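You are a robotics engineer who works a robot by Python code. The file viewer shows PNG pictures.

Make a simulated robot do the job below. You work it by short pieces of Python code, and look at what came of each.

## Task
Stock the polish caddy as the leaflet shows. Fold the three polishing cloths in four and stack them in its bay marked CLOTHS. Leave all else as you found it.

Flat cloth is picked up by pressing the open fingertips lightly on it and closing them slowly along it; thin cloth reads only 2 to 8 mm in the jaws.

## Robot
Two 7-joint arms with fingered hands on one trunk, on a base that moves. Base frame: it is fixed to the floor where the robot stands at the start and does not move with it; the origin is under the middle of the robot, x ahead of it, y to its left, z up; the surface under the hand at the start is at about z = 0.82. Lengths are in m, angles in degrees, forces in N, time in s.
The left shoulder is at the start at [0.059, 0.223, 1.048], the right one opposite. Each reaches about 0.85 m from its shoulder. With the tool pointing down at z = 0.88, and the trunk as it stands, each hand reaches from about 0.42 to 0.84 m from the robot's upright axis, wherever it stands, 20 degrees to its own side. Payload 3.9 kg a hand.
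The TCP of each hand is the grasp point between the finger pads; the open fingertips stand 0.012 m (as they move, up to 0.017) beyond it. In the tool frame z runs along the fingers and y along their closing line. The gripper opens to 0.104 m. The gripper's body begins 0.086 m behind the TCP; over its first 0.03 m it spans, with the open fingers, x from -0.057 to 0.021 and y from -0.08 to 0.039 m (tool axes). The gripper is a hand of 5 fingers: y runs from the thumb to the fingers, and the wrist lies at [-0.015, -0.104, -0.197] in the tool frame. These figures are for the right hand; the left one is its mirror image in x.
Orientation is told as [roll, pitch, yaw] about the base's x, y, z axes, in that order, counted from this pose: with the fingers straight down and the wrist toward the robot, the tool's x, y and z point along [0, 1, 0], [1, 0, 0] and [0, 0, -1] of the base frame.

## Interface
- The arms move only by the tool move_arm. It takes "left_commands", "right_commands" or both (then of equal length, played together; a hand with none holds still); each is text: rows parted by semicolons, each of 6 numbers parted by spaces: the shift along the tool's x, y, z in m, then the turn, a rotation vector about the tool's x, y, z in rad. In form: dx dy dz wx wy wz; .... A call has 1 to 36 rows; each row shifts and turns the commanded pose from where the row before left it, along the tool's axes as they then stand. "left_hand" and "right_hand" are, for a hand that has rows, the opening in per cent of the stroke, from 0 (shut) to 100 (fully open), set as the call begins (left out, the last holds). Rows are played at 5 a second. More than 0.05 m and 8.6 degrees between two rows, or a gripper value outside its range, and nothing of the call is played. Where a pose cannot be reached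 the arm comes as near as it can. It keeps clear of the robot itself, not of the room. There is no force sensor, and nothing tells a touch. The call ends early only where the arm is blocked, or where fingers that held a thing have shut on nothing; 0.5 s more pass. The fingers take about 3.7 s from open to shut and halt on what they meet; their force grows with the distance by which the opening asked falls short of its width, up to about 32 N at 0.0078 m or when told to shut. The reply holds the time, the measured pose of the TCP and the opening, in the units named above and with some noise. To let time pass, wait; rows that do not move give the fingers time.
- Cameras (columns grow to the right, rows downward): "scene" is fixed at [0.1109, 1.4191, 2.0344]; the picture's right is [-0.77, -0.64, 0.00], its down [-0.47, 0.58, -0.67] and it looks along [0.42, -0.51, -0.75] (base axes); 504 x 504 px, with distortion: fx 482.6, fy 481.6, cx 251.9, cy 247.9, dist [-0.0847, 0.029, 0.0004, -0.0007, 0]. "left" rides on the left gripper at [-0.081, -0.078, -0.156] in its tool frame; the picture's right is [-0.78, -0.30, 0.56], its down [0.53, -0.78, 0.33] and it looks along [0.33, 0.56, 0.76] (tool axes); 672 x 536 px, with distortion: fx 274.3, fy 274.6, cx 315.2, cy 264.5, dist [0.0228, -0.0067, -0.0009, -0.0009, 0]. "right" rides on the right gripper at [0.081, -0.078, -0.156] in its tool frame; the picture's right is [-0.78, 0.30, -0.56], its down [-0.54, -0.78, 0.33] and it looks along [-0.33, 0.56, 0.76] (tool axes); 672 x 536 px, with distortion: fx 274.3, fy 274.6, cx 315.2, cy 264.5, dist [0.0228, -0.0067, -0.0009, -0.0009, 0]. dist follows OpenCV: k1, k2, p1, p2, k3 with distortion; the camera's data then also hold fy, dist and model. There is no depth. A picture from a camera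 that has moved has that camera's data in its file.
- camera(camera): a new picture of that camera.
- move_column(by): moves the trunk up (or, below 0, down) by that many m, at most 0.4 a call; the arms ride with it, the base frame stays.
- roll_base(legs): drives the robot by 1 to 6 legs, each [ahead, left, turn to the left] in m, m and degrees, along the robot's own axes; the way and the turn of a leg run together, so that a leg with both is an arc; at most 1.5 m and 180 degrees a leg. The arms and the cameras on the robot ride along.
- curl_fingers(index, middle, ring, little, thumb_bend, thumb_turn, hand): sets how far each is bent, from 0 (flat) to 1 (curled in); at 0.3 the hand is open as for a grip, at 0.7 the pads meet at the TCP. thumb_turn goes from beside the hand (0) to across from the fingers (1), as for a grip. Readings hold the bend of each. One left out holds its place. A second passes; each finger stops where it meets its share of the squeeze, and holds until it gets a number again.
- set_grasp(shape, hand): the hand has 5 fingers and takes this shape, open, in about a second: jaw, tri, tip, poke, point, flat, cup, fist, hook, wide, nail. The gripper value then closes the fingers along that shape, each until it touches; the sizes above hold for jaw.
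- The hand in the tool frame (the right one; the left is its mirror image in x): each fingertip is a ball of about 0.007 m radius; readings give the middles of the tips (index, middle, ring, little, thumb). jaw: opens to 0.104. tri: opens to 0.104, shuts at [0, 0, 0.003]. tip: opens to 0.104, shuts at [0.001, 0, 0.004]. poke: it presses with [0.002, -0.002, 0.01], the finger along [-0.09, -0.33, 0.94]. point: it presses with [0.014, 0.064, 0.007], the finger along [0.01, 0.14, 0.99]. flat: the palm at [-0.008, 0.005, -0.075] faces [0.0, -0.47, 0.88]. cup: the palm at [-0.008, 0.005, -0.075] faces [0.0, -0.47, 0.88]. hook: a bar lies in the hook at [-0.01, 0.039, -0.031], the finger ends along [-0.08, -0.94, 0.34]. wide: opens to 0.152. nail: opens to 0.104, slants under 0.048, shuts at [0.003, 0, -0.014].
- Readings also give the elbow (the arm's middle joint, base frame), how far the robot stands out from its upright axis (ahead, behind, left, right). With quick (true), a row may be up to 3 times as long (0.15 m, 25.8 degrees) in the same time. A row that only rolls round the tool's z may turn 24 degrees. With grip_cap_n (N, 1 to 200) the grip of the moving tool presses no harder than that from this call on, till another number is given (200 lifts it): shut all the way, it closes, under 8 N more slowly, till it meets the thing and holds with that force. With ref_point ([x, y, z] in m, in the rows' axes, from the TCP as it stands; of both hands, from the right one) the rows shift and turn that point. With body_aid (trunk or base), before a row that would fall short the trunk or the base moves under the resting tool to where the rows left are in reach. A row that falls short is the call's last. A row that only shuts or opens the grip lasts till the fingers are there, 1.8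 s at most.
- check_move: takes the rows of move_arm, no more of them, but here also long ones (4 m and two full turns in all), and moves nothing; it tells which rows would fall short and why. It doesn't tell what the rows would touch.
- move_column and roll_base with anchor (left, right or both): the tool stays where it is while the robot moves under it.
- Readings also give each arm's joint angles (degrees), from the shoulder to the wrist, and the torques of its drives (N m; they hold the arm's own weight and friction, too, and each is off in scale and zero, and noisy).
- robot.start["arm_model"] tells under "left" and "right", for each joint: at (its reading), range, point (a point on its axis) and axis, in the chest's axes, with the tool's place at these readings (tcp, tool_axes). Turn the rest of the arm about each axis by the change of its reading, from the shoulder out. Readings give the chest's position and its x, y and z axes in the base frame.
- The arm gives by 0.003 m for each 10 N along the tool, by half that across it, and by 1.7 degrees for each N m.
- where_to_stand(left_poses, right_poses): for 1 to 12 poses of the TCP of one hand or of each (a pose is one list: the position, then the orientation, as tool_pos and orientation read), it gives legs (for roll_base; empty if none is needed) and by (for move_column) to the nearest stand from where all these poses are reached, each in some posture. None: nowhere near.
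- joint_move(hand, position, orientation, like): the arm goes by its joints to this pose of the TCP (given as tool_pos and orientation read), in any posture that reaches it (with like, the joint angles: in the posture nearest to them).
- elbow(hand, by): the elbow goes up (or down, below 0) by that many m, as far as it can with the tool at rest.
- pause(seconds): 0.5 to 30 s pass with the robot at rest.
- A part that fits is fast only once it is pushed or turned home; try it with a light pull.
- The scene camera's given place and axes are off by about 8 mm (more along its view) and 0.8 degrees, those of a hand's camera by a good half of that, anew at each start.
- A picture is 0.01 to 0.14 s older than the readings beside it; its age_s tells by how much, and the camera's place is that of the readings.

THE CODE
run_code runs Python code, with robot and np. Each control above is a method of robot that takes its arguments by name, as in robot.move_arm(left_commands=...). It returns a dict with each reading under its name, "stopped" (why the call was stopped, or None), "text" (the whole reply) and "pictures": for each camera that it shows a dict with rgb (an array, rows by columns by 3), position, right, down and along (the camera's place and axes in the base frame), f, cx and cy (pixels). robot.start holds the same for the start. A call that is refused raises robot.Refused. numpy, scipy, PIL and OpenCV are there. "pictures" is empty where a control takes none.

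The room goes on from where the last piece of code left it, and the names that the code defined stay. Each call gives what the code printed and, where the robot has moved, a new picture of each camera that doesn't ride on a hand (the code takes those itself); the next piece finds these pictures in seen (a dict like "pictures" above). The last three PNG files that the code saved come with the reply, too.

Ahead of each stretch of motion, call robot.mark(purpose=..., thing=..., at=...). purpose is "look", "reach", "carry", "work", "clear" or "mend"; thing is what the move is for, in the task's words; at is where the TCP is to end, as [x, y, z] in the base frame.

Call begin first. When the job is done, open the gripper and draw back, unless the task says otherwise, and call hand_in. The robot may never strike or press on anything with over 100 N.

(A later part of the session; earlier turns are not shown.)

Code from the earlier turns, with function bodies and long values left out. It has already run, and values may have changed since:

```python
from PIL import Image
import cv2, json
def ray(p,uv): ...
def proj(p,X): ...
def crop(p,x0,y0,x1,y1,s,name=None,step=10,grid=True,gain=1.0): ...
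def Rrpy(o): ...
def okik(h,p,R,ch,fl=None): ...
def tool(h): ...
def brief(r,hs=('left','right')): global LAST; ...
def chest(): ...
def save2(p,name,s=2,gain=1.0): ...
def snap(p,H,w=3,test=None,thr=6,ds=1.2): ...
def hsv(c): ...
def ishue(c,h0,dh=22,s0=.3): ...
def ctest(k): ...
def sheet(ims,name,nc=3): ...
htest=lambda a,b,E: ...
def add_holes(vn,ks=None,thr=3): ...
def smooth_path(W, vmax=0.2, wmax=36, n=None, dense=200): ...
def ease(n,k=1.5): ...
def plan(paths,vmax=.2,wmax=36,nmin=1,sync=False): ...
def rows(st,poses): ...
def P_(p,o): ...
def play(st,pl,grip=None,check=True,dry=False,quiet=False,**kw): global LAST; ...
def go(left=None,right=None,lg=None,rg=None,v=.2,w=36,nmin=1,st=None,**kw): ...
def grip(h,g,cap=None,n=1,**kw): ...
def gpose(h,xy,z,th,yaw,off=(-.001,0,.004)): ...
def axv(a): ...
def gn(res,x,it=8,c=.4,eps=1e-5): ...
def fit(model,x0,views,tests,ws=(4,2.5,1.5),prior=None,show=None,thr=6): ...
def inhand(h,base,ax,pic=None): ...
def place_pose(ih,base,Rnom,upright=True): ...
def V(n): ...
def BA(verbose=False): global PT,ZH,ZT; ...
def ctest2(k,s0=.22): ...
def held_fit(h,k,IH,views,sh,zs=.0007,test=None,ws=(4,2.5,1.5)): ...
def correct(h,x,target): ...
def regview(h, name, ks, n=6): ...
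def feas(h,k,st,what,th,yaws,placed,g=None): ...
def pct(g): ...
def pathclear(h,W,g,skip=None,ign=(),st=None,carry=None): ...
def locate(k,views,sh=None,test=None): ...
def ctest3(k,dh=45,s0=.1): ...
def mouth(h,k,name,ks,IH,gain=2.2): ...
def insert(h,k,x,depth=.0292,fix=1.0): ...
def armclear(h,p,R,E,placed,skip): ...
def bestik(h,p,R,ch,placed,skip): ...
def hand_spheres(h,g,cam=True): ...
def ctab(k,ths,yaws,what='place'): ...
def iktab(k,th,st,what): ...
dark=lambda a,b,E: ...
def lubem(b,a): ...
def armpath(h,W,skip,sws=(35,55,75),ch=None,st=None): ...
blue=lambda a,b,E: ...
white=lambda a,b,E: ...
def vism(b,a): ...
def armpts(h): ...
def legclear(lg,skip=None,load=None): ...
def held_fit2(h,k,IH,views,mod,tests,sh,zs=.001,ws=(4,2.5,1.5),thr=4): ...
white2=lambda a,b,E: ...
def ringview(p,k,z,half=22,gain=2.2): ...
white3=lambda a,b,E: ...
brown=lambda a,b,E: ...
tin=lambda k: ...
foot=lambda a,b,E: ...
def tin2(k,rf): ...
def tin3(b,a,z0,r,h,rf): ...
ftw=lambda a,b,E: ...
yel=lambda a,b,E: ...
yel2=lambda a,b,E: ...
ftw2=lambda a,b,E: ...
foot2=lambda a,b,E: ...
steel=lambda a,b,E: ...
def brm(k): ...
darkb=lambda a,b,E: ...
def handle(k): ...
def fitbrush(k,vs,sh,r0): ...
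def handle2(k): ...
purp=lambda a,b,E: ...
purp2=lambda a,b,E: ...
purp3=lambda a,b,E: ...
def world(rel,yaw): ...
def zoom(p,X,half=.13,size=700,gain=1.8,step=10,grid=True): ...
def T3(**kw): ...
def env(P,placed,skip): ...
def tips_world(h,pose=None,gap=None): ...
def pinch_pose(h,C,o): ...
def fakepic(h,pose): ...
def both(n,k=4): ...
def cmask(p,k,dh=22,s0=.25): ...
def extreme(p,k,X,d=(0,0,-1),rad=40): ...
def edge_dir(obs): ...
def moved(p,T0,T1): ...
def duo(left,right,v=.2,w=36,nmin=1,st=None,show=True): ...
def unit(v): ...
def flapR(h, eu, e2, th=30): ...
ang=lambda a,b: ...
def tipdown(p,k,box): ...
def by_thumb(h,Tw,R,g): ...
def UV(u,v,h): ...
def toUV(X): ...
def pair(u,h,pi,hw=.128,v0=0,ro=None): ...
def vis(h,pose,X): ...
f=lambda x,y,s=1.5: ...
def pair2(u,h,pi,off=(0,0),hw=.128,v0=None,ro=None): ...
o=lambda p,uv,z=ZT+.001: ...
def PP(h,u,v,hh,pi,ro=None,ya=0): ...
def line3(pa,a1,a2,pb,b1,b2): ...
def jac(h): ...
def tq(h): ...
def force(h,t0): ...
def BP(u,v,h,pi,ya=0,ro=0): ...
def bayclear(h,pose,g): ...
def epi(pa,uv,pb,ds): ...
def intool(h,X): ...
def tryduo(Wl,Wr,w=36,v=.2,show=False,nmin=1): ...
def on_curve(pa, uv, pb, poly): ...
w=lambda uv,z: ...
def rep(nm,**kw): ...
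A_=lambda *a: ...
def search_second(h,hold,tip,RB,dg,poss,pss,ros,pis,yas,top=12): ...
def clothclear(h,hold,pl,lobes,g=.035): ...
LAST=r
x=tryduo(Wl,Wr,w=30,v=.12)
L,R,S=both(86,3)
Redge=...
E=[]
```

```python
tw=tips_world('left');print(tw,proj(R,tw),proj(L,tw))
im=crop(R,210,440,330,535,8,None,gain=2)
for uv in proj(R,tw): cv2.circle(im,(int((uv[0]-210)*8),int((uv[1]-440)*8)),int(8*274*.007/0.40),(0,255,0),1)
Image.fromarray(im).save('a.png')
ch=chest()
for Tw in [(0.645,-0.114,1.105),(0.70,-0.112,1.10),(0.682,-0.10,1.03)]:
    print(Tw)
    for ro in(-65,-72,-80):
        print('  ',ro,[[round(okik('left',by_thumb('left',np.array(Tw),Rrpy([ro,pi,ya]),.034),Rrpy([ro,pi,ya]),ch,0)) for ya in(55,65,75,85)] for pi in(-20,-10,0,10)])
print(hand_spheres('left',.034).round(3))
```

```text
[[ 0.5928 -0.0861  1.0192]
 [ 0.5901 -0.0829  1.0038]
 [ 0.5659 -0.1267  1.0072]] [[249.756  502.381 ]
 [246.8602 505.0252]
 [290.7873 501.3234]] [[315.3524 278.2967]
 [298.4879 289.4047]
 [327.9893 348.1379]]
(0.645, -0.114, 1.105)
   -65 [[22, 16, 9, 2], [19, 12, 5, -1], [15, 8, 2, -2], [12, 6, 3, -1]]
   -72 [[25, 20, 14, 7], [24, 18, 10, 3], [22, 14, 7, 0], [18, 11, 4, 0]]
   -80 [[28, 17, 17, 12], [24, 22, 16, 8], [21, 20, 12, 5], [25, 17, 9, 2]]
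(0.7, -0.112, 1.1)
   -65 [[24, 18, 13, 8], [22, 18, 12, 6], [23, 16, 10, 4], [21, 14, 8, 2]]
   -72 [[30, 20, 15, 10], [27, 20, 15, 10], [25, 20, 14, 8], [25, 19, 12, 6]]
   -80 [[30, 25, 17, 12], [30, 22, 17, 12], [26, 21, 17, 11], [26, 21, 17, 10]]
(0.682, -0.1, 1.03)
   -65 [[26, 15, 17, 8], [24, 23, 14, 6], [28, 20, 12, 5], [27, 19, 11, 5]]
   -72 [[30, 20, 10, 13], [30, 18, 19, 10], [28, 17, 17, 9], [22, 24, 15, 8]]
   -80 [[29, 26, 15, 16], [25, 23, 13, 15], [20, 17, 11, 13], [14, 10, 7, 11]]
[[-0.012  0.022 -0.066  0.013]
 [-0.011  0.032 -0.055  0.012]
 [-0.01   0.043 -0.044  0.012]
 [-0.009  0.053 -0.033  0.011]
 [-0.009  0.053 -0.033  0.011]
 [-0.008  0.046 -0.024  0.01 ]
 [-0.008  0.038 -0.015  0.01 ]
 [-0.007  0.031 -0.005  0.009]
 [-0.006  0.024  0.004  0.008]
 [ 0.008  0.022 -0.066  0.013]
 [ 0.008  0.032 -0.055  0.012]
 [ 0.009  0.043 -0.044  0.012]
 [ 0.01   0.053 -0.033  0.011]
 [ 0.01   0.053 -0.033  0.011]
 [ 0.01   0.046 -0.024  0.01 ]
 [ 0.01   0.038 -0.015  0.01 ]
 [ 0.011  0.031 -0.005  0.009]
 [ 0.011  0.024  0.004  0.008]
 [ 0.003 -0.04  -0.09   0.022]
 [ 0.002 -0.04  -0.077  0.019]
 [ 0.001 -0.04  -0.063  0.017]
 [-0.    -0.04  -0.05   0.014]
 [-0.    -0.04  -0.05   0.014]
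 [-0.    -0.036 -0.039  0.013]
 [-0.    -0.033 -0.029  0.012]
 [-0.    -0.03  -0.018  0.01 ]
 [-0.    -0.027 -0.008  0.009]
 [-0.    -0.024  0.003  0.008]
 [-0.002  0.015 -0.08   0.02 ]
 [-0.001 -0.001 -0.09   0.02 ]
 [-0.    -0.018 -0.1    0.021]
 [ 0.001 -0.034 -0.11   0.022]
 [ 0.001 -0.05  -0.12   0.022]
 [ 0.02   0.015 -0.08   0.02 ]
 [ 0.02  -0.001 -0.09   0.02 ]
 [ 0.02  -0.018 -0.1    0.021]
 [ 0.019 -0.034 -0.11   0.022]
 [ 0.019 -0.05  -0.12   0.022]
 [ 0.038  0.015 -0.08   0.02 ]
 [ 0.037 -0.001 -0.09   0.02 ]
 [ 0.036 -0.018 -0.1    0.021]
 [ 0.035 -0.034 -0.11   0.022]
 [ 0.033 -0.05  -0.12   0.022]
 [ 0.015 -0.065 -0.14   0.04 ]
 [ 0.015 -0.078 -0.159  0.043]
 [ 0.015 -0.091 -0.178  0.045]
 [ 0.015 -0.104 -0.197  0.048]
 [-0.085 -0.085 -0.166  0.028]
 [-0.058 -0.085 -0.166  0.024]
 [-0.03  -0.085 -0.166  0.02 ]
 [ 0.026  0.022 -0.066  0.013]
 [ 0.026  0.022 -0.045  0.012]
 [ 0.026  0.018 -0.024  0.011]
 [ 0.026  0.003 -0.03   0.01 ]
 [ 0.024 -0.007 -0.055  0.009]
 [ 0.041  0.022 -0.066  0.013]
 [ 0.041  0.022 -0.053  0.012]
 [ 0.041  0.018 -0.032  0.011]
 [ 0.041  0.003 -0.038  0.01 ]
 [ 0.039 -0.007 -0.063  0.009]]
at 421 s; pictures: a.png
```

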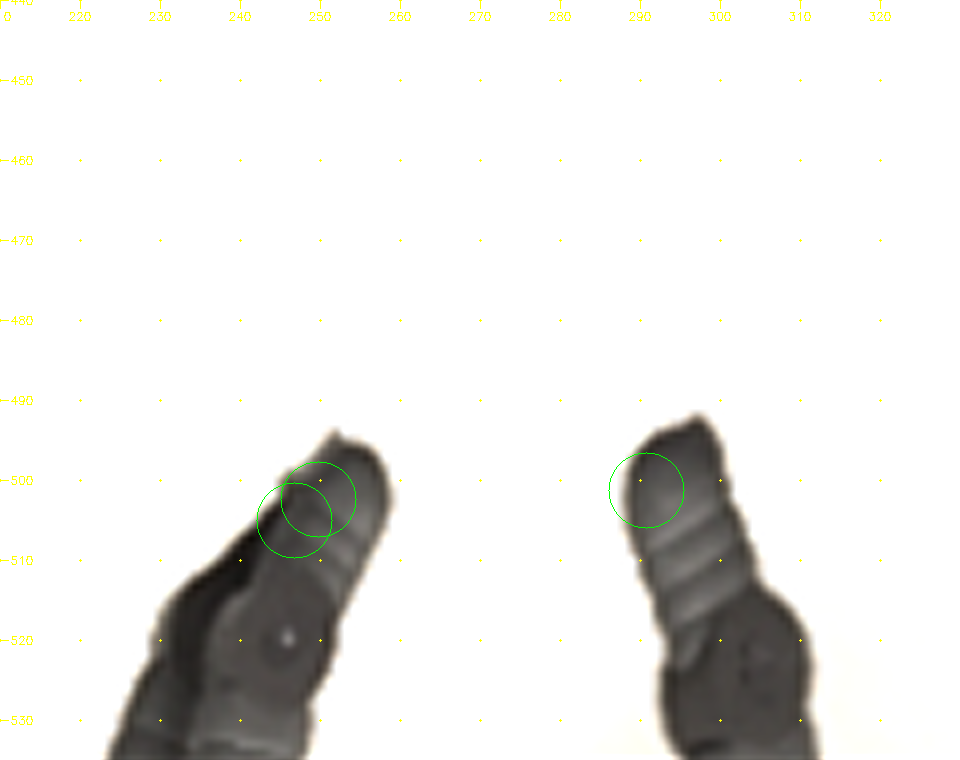

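```python
dR=np.array([-3.5,1.5])
for uv in [(490,158),(460,183),(440,199),(420,217),(410,230),(400,243),(390,249),(378,254),(367,262),(363,272),(362,282)]:
    r=on_curve(L,np.array(uv,float),R,np.array(Redge,float)+dR);print(uv,r)
rep('other',L86=(403.5,362.5),R86=(294.5-3.5,388+1.5))
rep('want',L86=(362,282),R86=(238-3.5,426+1.5));rep('want',L86=(362,282),R86=(238-3.5,426+1.5),S86=(396,113))
im=crop(L,280,250,380,380,8,None,gain=2)
for uv,X in zip(proj(L,tw),tw): cv2.circle(im,(int((uv[0]-280)*8),int((uv[1]-250)*8)),int(8*274*.007/np.linalg.norm(X-L['position'])),(0,255,0),1)
Image.fromarray(im).save('a.png')
```

```text
(490, 158) (array([ 0.6958, -0.1069,  1.1541]), np.float64(0.09987888975488216))
(460, 183) (array([ 0.6921, -0.1048,  1.1274]), np.float64(0.024223021663705713))
(440, 199) (array([ 0.6882, -0.103 ,  1.1086]), np.float64(0.12312638577080255))
(420, 217) (array([ 0.6852, -0.1022,  1.0874]), np.float64(0.09795716978968336))
(410, 230) (array([ 0.6884, -0.1042,  1.0731]), np.float64(0.047792937924485426))
(400, 243) (array([ 0.6916, -0.1063,  1.0576]), np.float64(0.11558251395673762))
(390, 249) (array([ 0.6853, -0.104 ,  1.0484]), np.float64(0.0767633289254907))
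(378, 254) (array([ 0.6734, -0.1002,  1.0403]), np.float64(0.0968699555516014))
(367, 262) (array([ 0.6676, -0.0987,  1.0292]), np.float64(0.0616809663807816))
(363, 272) (array([ 0.6753, -0.1023,  1.0164]), np.float64(0.12679325458365168))
(362, 282) (array([ 0.6906, -0.1081,  1.0018]), np.float64(0.08524009910795102))
other [ 0.6728 -0.1902  0.9824] err 0.7 rel [-0.022 -0.038 -0.278] d 0.281
want [ 0.6678 -0.1037  1.0111] err 4.0 rel [-0.027  0.049 -0.249] d 0.255
want [ 0.6655 -0.105   1.0172] err 6.1 rel [-0.03   0.047 -0.243] d 0.25
at 421 s; pictures: a.png
```

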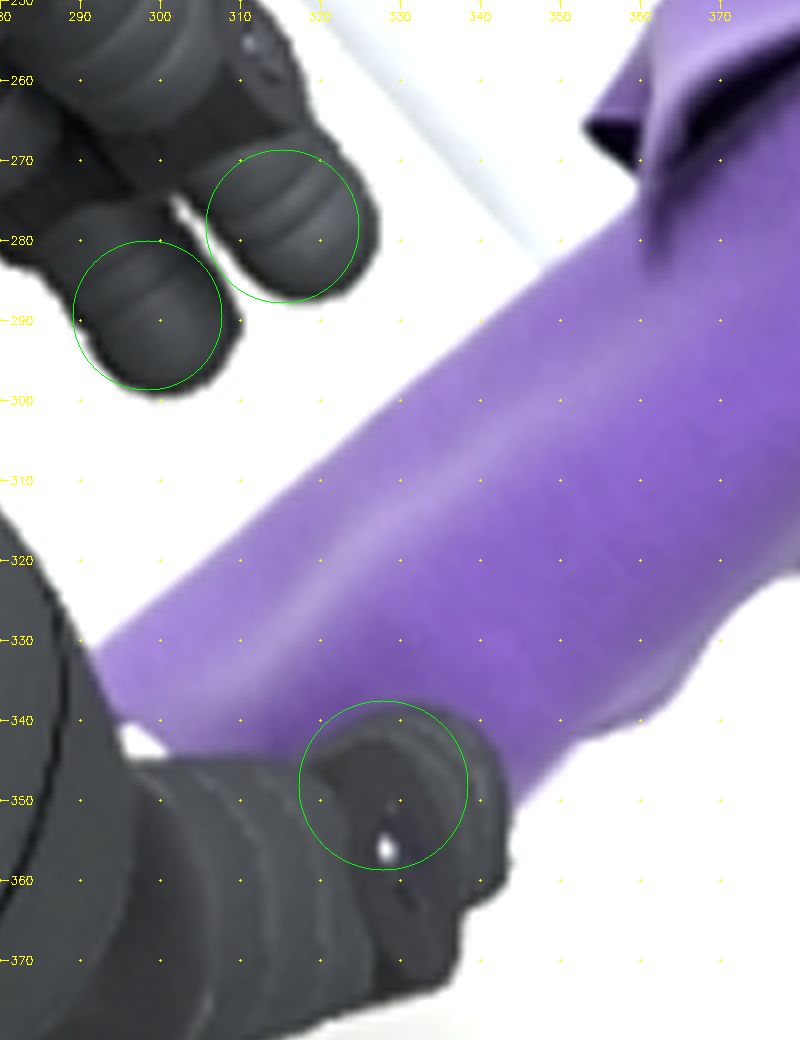

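```python
Rl=Rrpy([-76,-10,72]);g=.034
W=[(by_thumb('left',np.array(t),Rl,g),Rl) for t in [(0.635,-0.117,1.105),(0.67,-0.114,1.113),(0.708,-0.112,1.113)]]
go(left=W,v=.09,w=25,dry=True)
robot.mark(purpose='reach',thing='second corner of the purple polishing cloth',at=W[-1][0].round(3).tolist())
go(left=W,v=.09,w=25);brief(robot.pause(seconds=1))
L,R,S=both(87,3)
save2(L,'a.png',2,1.4);crop(R,180,290,360,480,7,'b.png',gain=1.3);crop(S,360,60,440,160,10,'c.png',gain=1.7)
```

```text
in reach, rows 13
t 423.7 stopped: None base [0.105, -0.0507, -5.0] chest [0.0903, -0.0479, 1.1788]
  left [ 0.7123 -0.0885  1.1179] [-76.  -10.1  72.3] gap 0.0337 q [55.9, -1.4, -55.5, 93.2, 139.6, 99.2, -46.1] el [0.415, 0.123, 0.994]
  NOTE ["left joints allow a turn about the tool's z of: [210.0, -50.0]"]
t 425.3 stopped: None base [0.105, -0.0507, -5.0] chest [0.0903, -0.0479, 1.1788]
  left [ 0.7123 -0.0885  1.1179] [-76.  -10.1  72.3] gap 0.0337 q [55.8, -1.4, -55.5, 93.2, 139.6, 99.2, -46.2] el [0.415, 0.123, 0.994]
  right [ 0.6953 -0.1526  1.2603] [ 19.8  -3.1 -48.1] gap 0.0 q [117.2, 12.3, -80.3, 70.1, 64.2, -101.3, 99.5] el [0.395, -0.349, 1.319]
at 427 s; pictures: scene, a.png, b.png, c.png
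```

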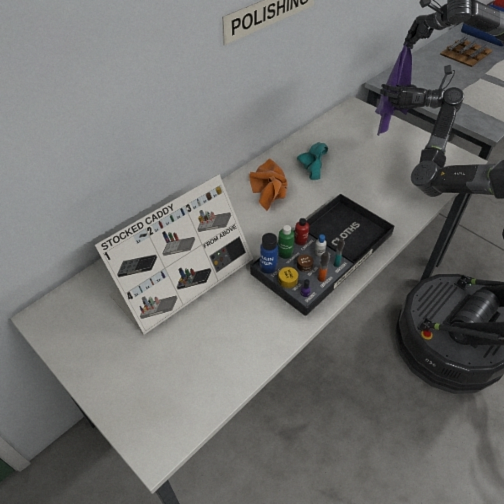

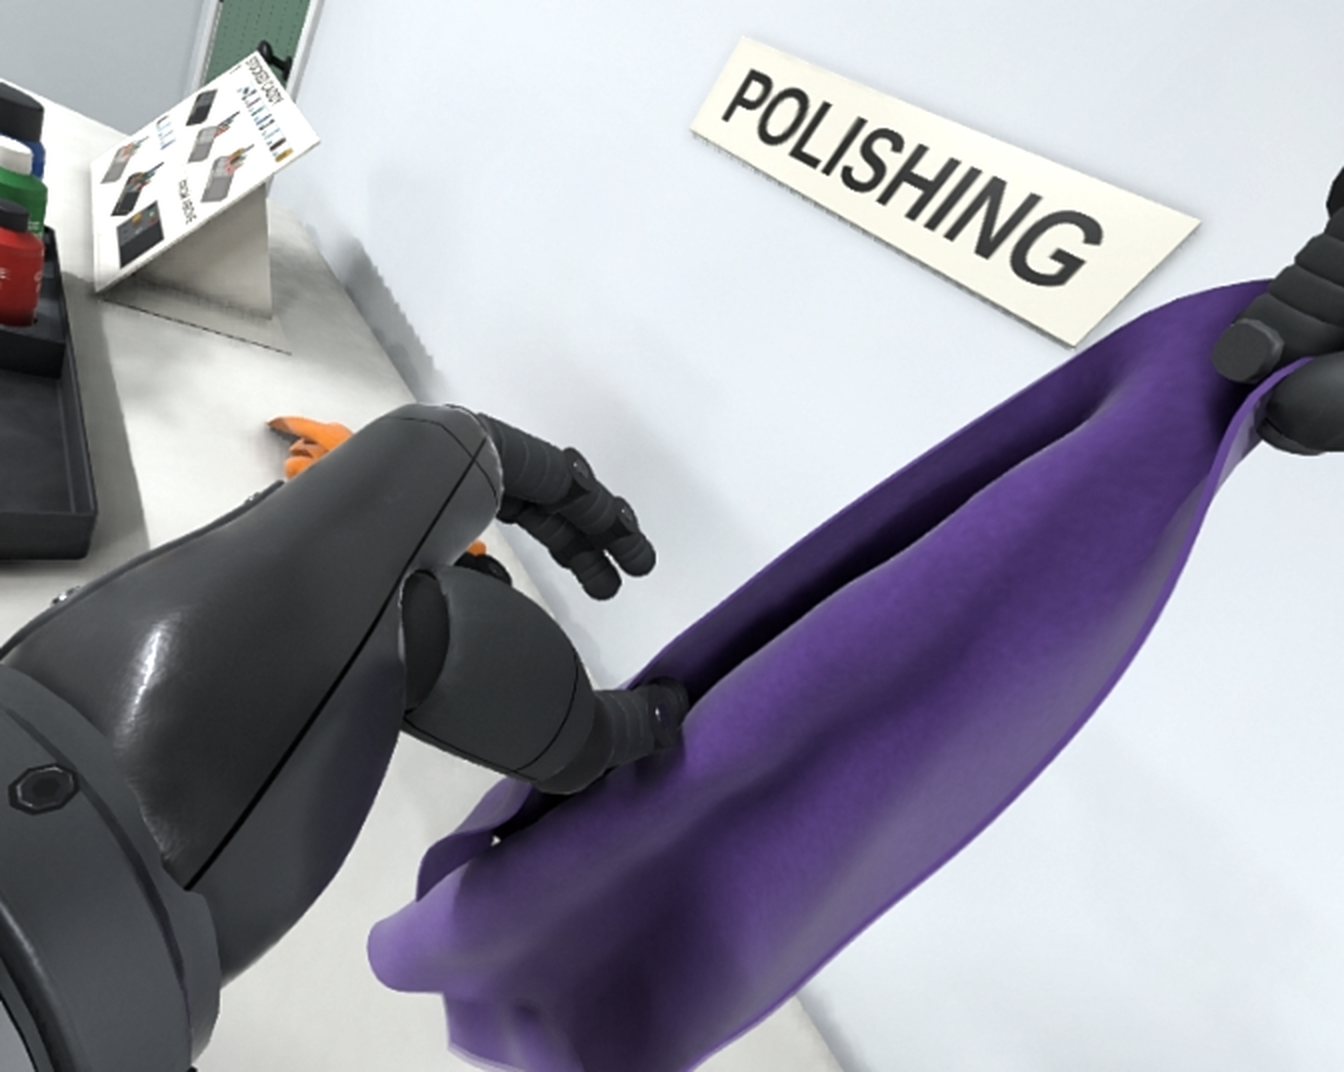

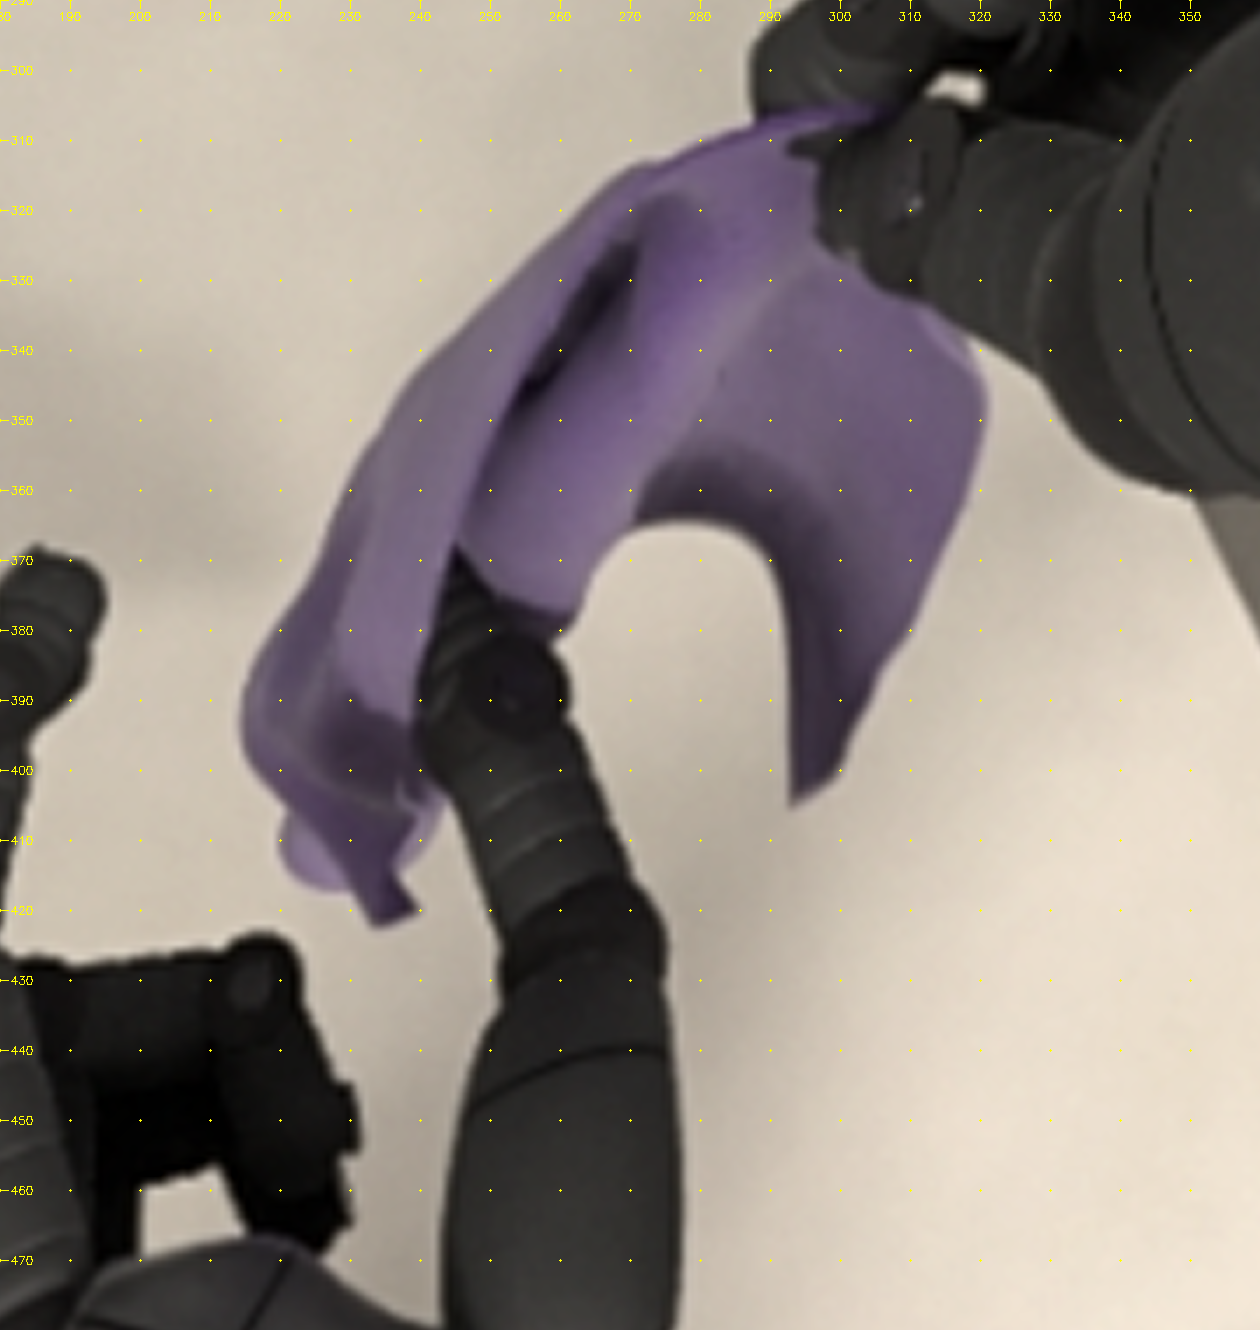

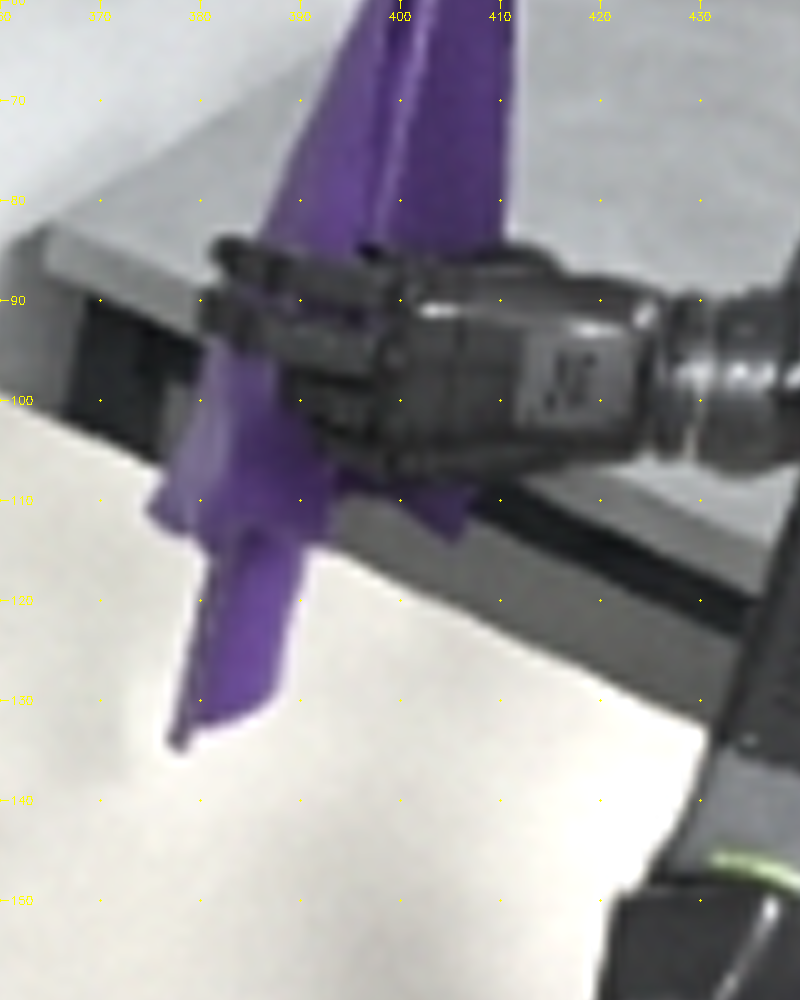

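```python
crop(L,170,320,360,520,8,'a.png',gain=2.2);crop(R,205,370,270,435,16,'b.png',gain=1.5)
tw=tips_world('left');print(tw,proj(R,tw))
for uv in [(234,422),(239,420),(239,406),(239,392),(245,368)]:
    d=ray(R,np.array(uv,float)+dR)[0];X=np.array([R['position']+d*(z-R['position'][2])/d[2] for z in (1.0,1.015,1.03,1.05,1.08,1.11)]);print(uv,X[:,:2].round(3).tolist(),proj(L,X).round(0).tolist())
```

```text
[[ 0.725  -0.0679  1.1295]
 [ 0.7221 -0.064   1.1142]
 [ 0.7079 -0.1121  1.1132]] [[183.6744 376.6343]
 [182.0152 384.8588]
 [236.2524 374.1548]]
(234, 422) [[0.675, -0.097], [0.674, -0.096], [0.673, -0.095], [0.672, -0.094], [0.671, -0.093], [0.669, -0.091]] [[198.0, 440.0], [205.0, 429.0], [213.0, 418.0], [224.0, 401.0], [242.0, 372.0], [264.0, 340.0]]
(239, 420) [[0.674, -0.103], [0.673, -0.102], [0.672, -0.101], [0.671, -0.1], [0.67, -0.098], [0.669, -0.096]] [[201.0, 449.0], [208.0, 438.0], [216.0, 426.0], [227.0, 409.0], [245.0, 380.0], [267.0, 347.0]]
(239, 406) [[0.689, -0.109], [0.688, -0.108], [0.686, -0.107], [0.685, -0.105], [0.682, -0.103], [0.68, -0.1]] [[223.0, 445.0], [230.0, 435.0], [237.0, 423.0], [247.0, 407.0], [265.0, 380.0], [285.0, 348.0]]
(239, 392) [[0.705, -0.115], [0.703, -0.114], [0.701, -0.112], [0.699, -0.111], [0.695, -0.108], [0.692, -0.105]] [[244.0, 442.0], [251.0, 432.0], [257.0, 421.0], [267.0, 405.0], [284.0, 379.0], [303.0, 349.0]]
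(245, 368) [[0.73, -0.134], [0.727, -0.132], [0.724, -0.13], [0.721, -0.127], [0.716, -0.123], [0.71, -0.119]] [[280.0, 446.0], [286.0, 437.0], [292.0, 427.0], [301.0, 412.0], [316.0, 388.0], [334.0, 359.0]]
at 427 s; pictures: a.png, b.png
```

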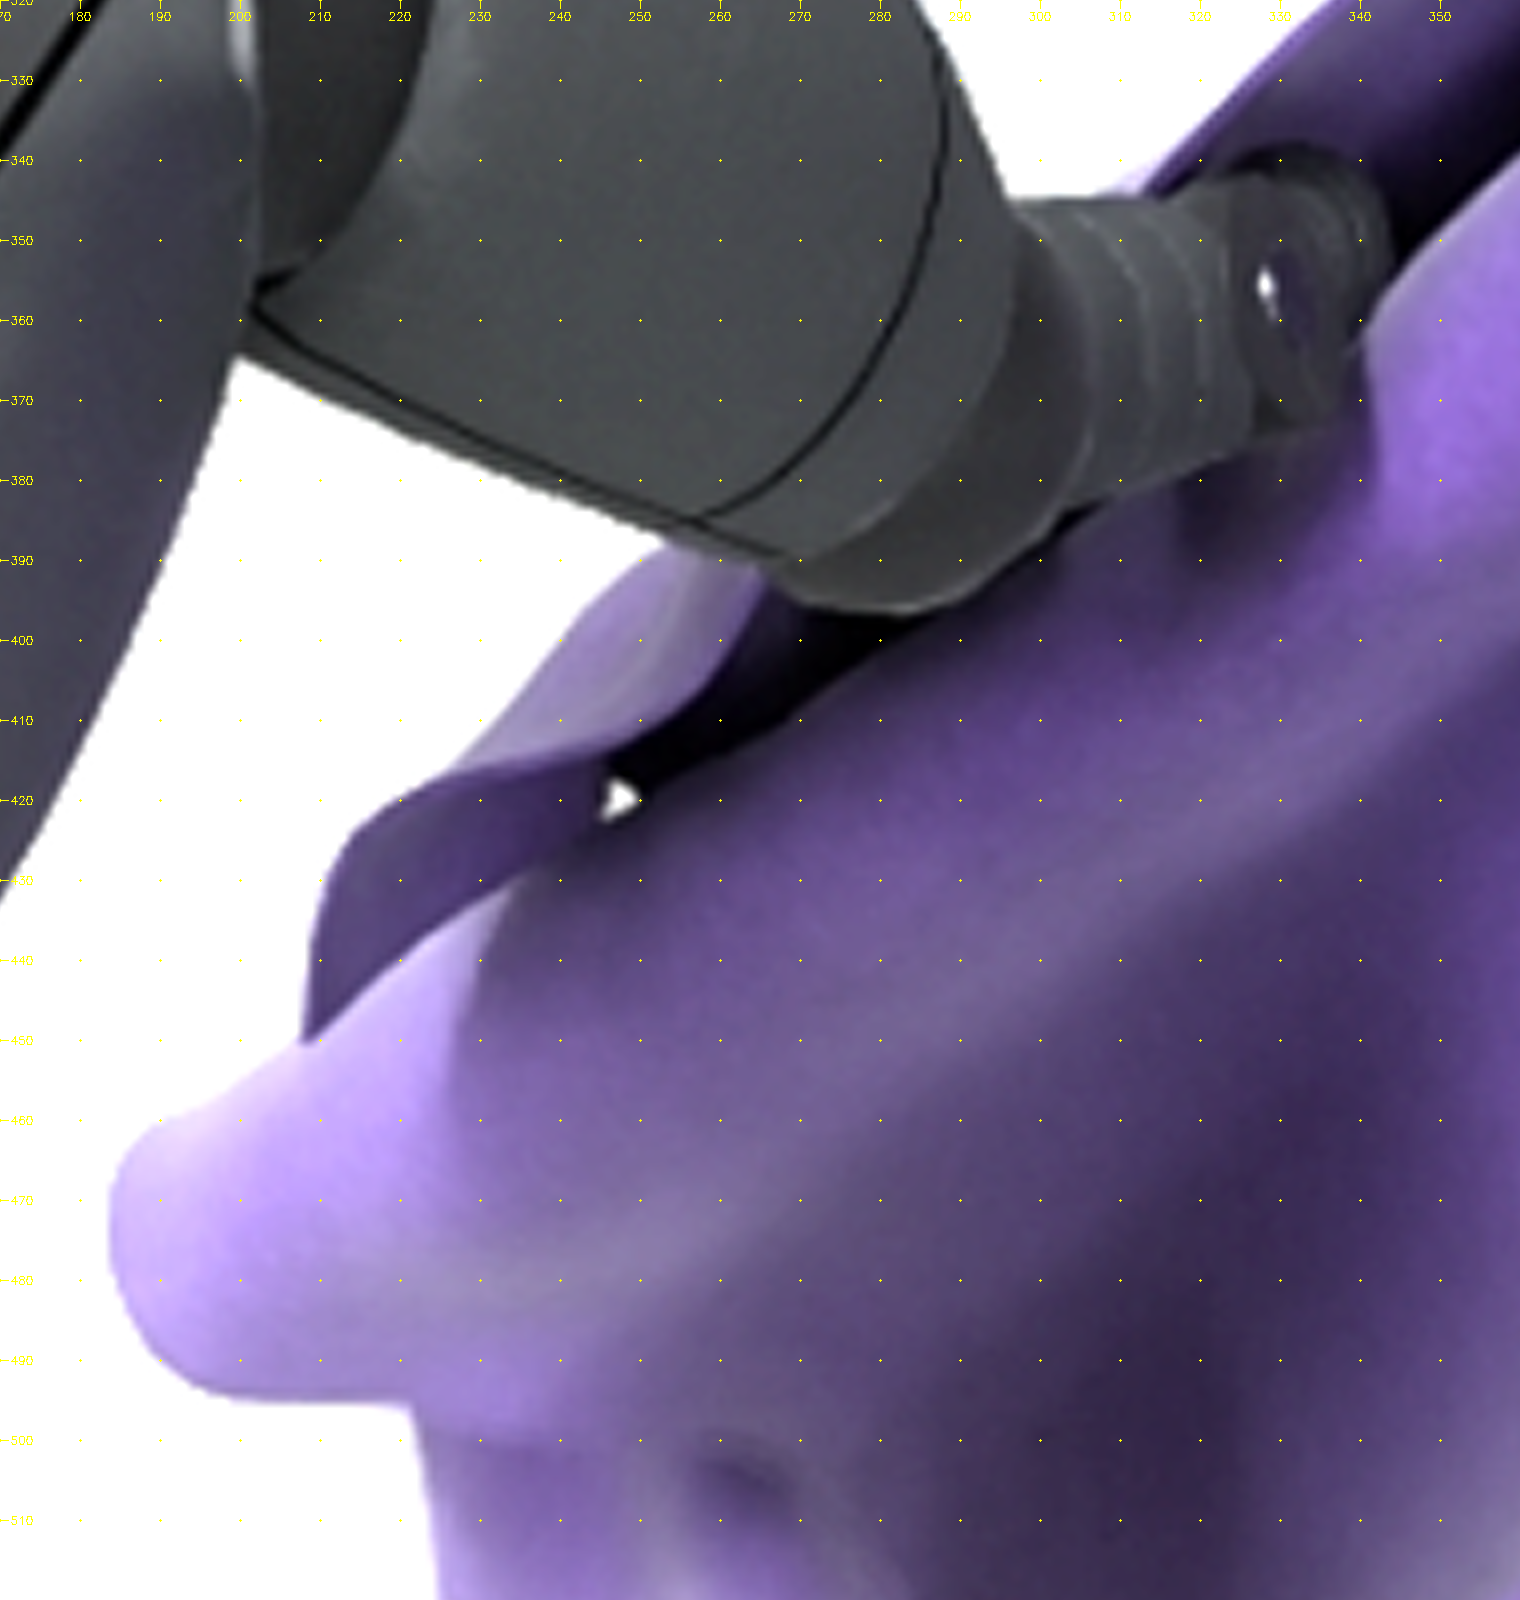

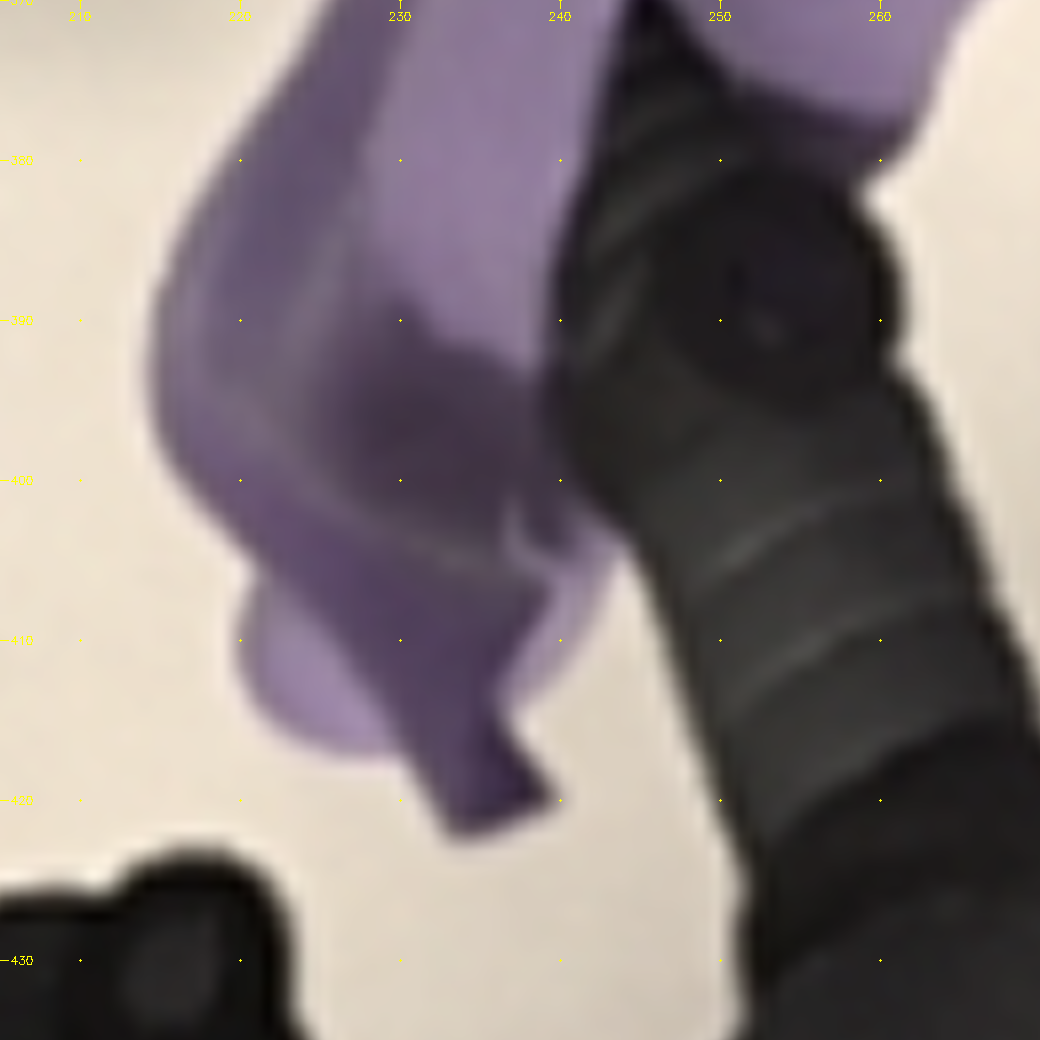

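```python
Rl=Rrpy([-78,-10,76])
W=[(by_thumb('left',np.array(t),Rl,g),Rl) for t,g in [((0.706,-0.11,1.06),.028),((0.694,-0.101,1.024),.024)]]
go(left=W,v=.07,w=25,dry=True)
robot.mark(purpose='reach',thing='second corner of the purple polishing cloth',at=W[-1][0].round(3).tolist())
go(left=W,v=.07,w=25,lg=pct(.024));brief(robot.pause(seconds=1))
L,R,S=both(88,3)
crop(L,230,230,480,470,6,'a.png',gain=1.8);crop(R,180,290,360,480,7,'b.png',gain=1.3);crop(S,360,60,440,160,10,'c.png',gain=1.7)
```

```text
in reach, rows 9
t 429.2 stopped: None base [0.105, -0.0507, -5.0] chest [0.09, -0.0479, 1.1793]
  left [ 0.6955 -0.082   1.0276] [-77.7 -10.2  75.7] gap 0.0248 q [46.4, 0.2, -61.1, 89.8, 131.4, 98.2, -34.6] el [0.381, 0.135, 0.951]
  NOTE ["left joints allow a turn about the tool's z of: [200.0, -60.0]"]
t 430.4 stopped: None base [0.105, -0.0507, -5.0] chest [0.09, -0.0478, 1.1793]
  left [ 0.6954 -0.0822  1.0277] [-77.7 -10.2  75.7] gap 0.0248 q [46.4, 0.2, -61.1, 89.8, 131.4, 98.2, -34.6] el [0.381, 0.135, 0.951]
  right [ 0.6952 -0.1526  1.2604] [ 19.8  -3.1 -48.1] gap 0.0 q [117.1, 12.3, -80.4, 70.2, 64.2, -101.2, 99.6] el [0.395, -0.349, 1.319]
at 430 s; pictures: scene, a.png, b.png, c.png
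```

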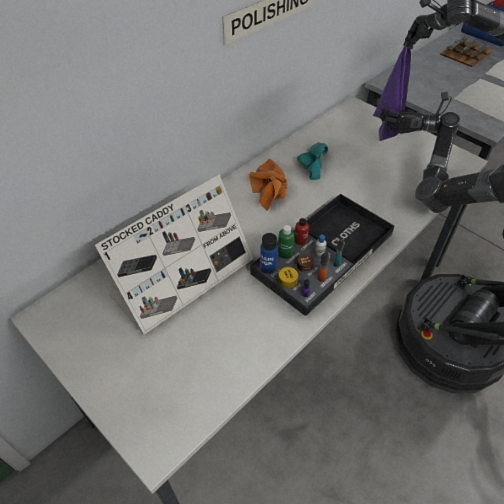

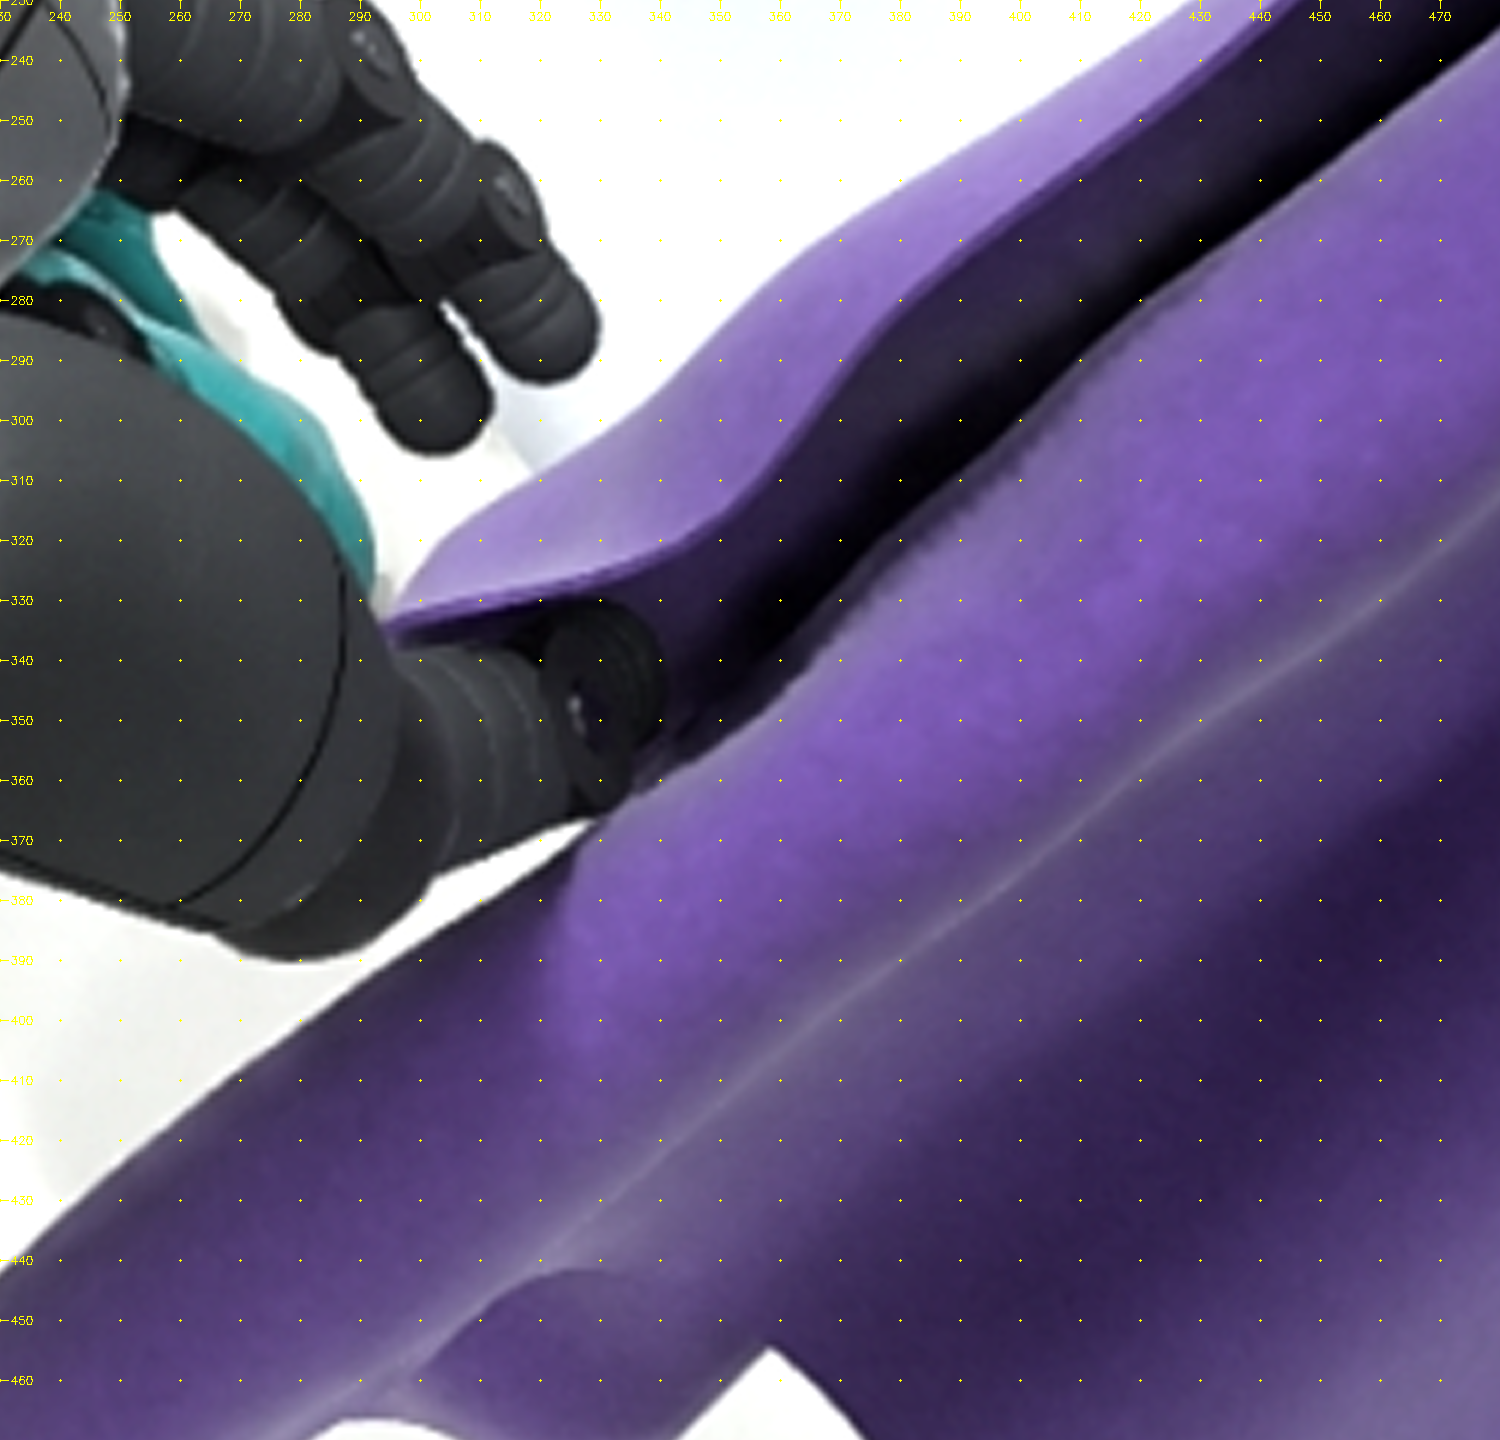

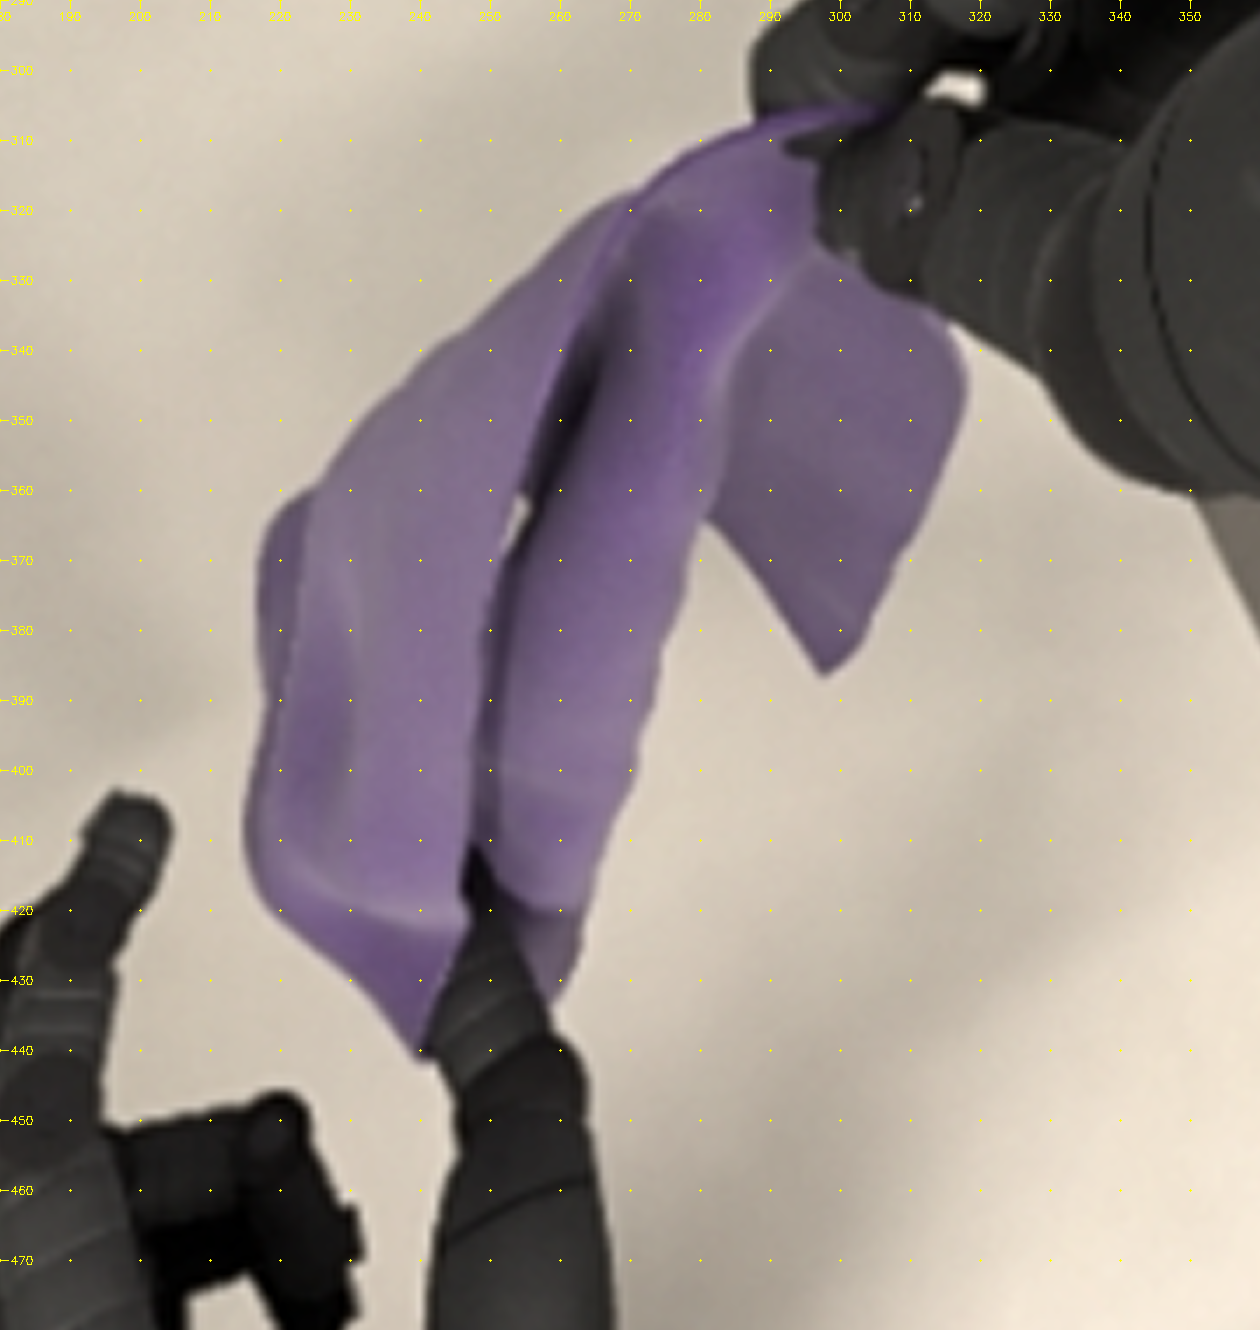

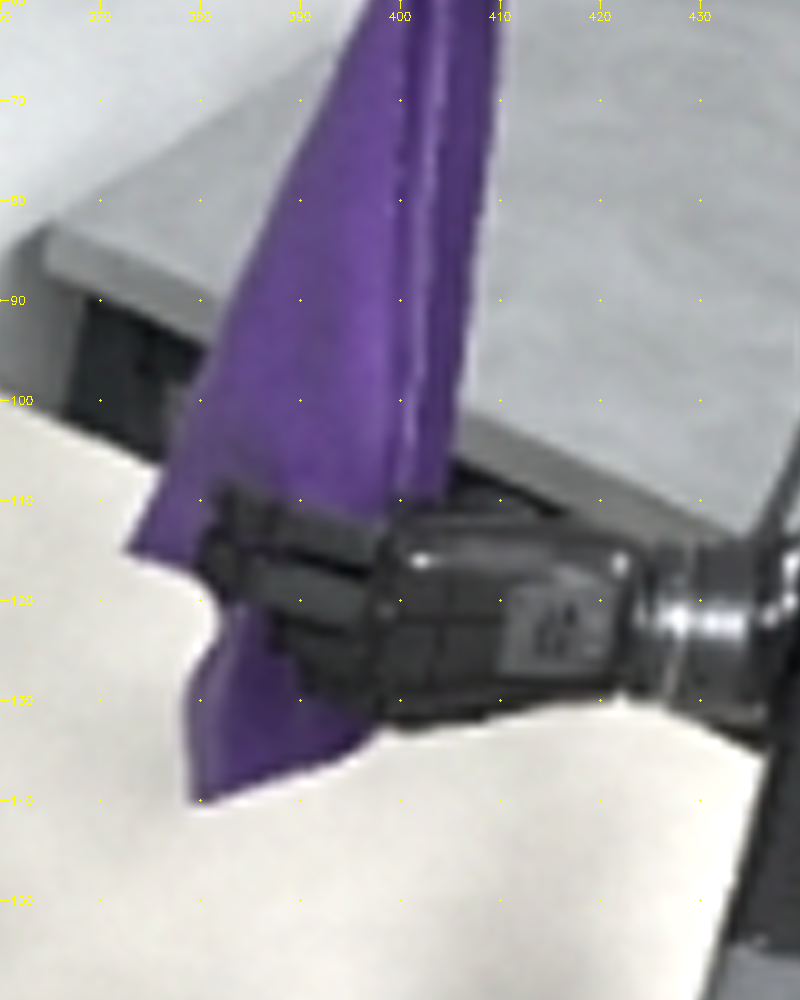

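```python
p0,R0=tool('left')
robot.mark(purpose='reach',thing='second corner of the purple polishing cloth',at=(p0+[-.005,-.004,0]).round(3).tolist())
go(left=[(p0+[-.005,-.004,0],R0)],v=.02,nmin=5,lg=0,grip_cap_n=20)
print(LAST['left_finger_gap'],LAST['left_fingertips'])
L,R,S=both(89,3)
crop(L,230,230,480,470,6,'a.png',gain=1.8);crop(R,180,290,360,480,7,'b.png',gain=1.3)
```

```text
t 433.3 stopped: None base [0.105, -0.0507, -5.0] chest [0.09, -0.0479, 1.1793]
  left [ 0.6908 -0.0868  1.0277] [-77.7 -10.2  75.7] gap 0.0 q [46.2, -0.5, -61.4, 89.8, 130.9, 98.8, -34.8] el [0.38, 0.131, 0.95]
  NOTE ["left joints allow a turn about the tool's z of: [200.0, -60.0]"]
0.0 [[-0.0102, 0.0006, 0.0039], [0.0076, 0.0033, 0.0058], [0.0249, -0.0055, -0.0664], [0.0373, -0.0059, -0.0695], [0.0015, -0.0079, 0.0044]]
at 436 s; pictures: scene, a.png, b.png
```

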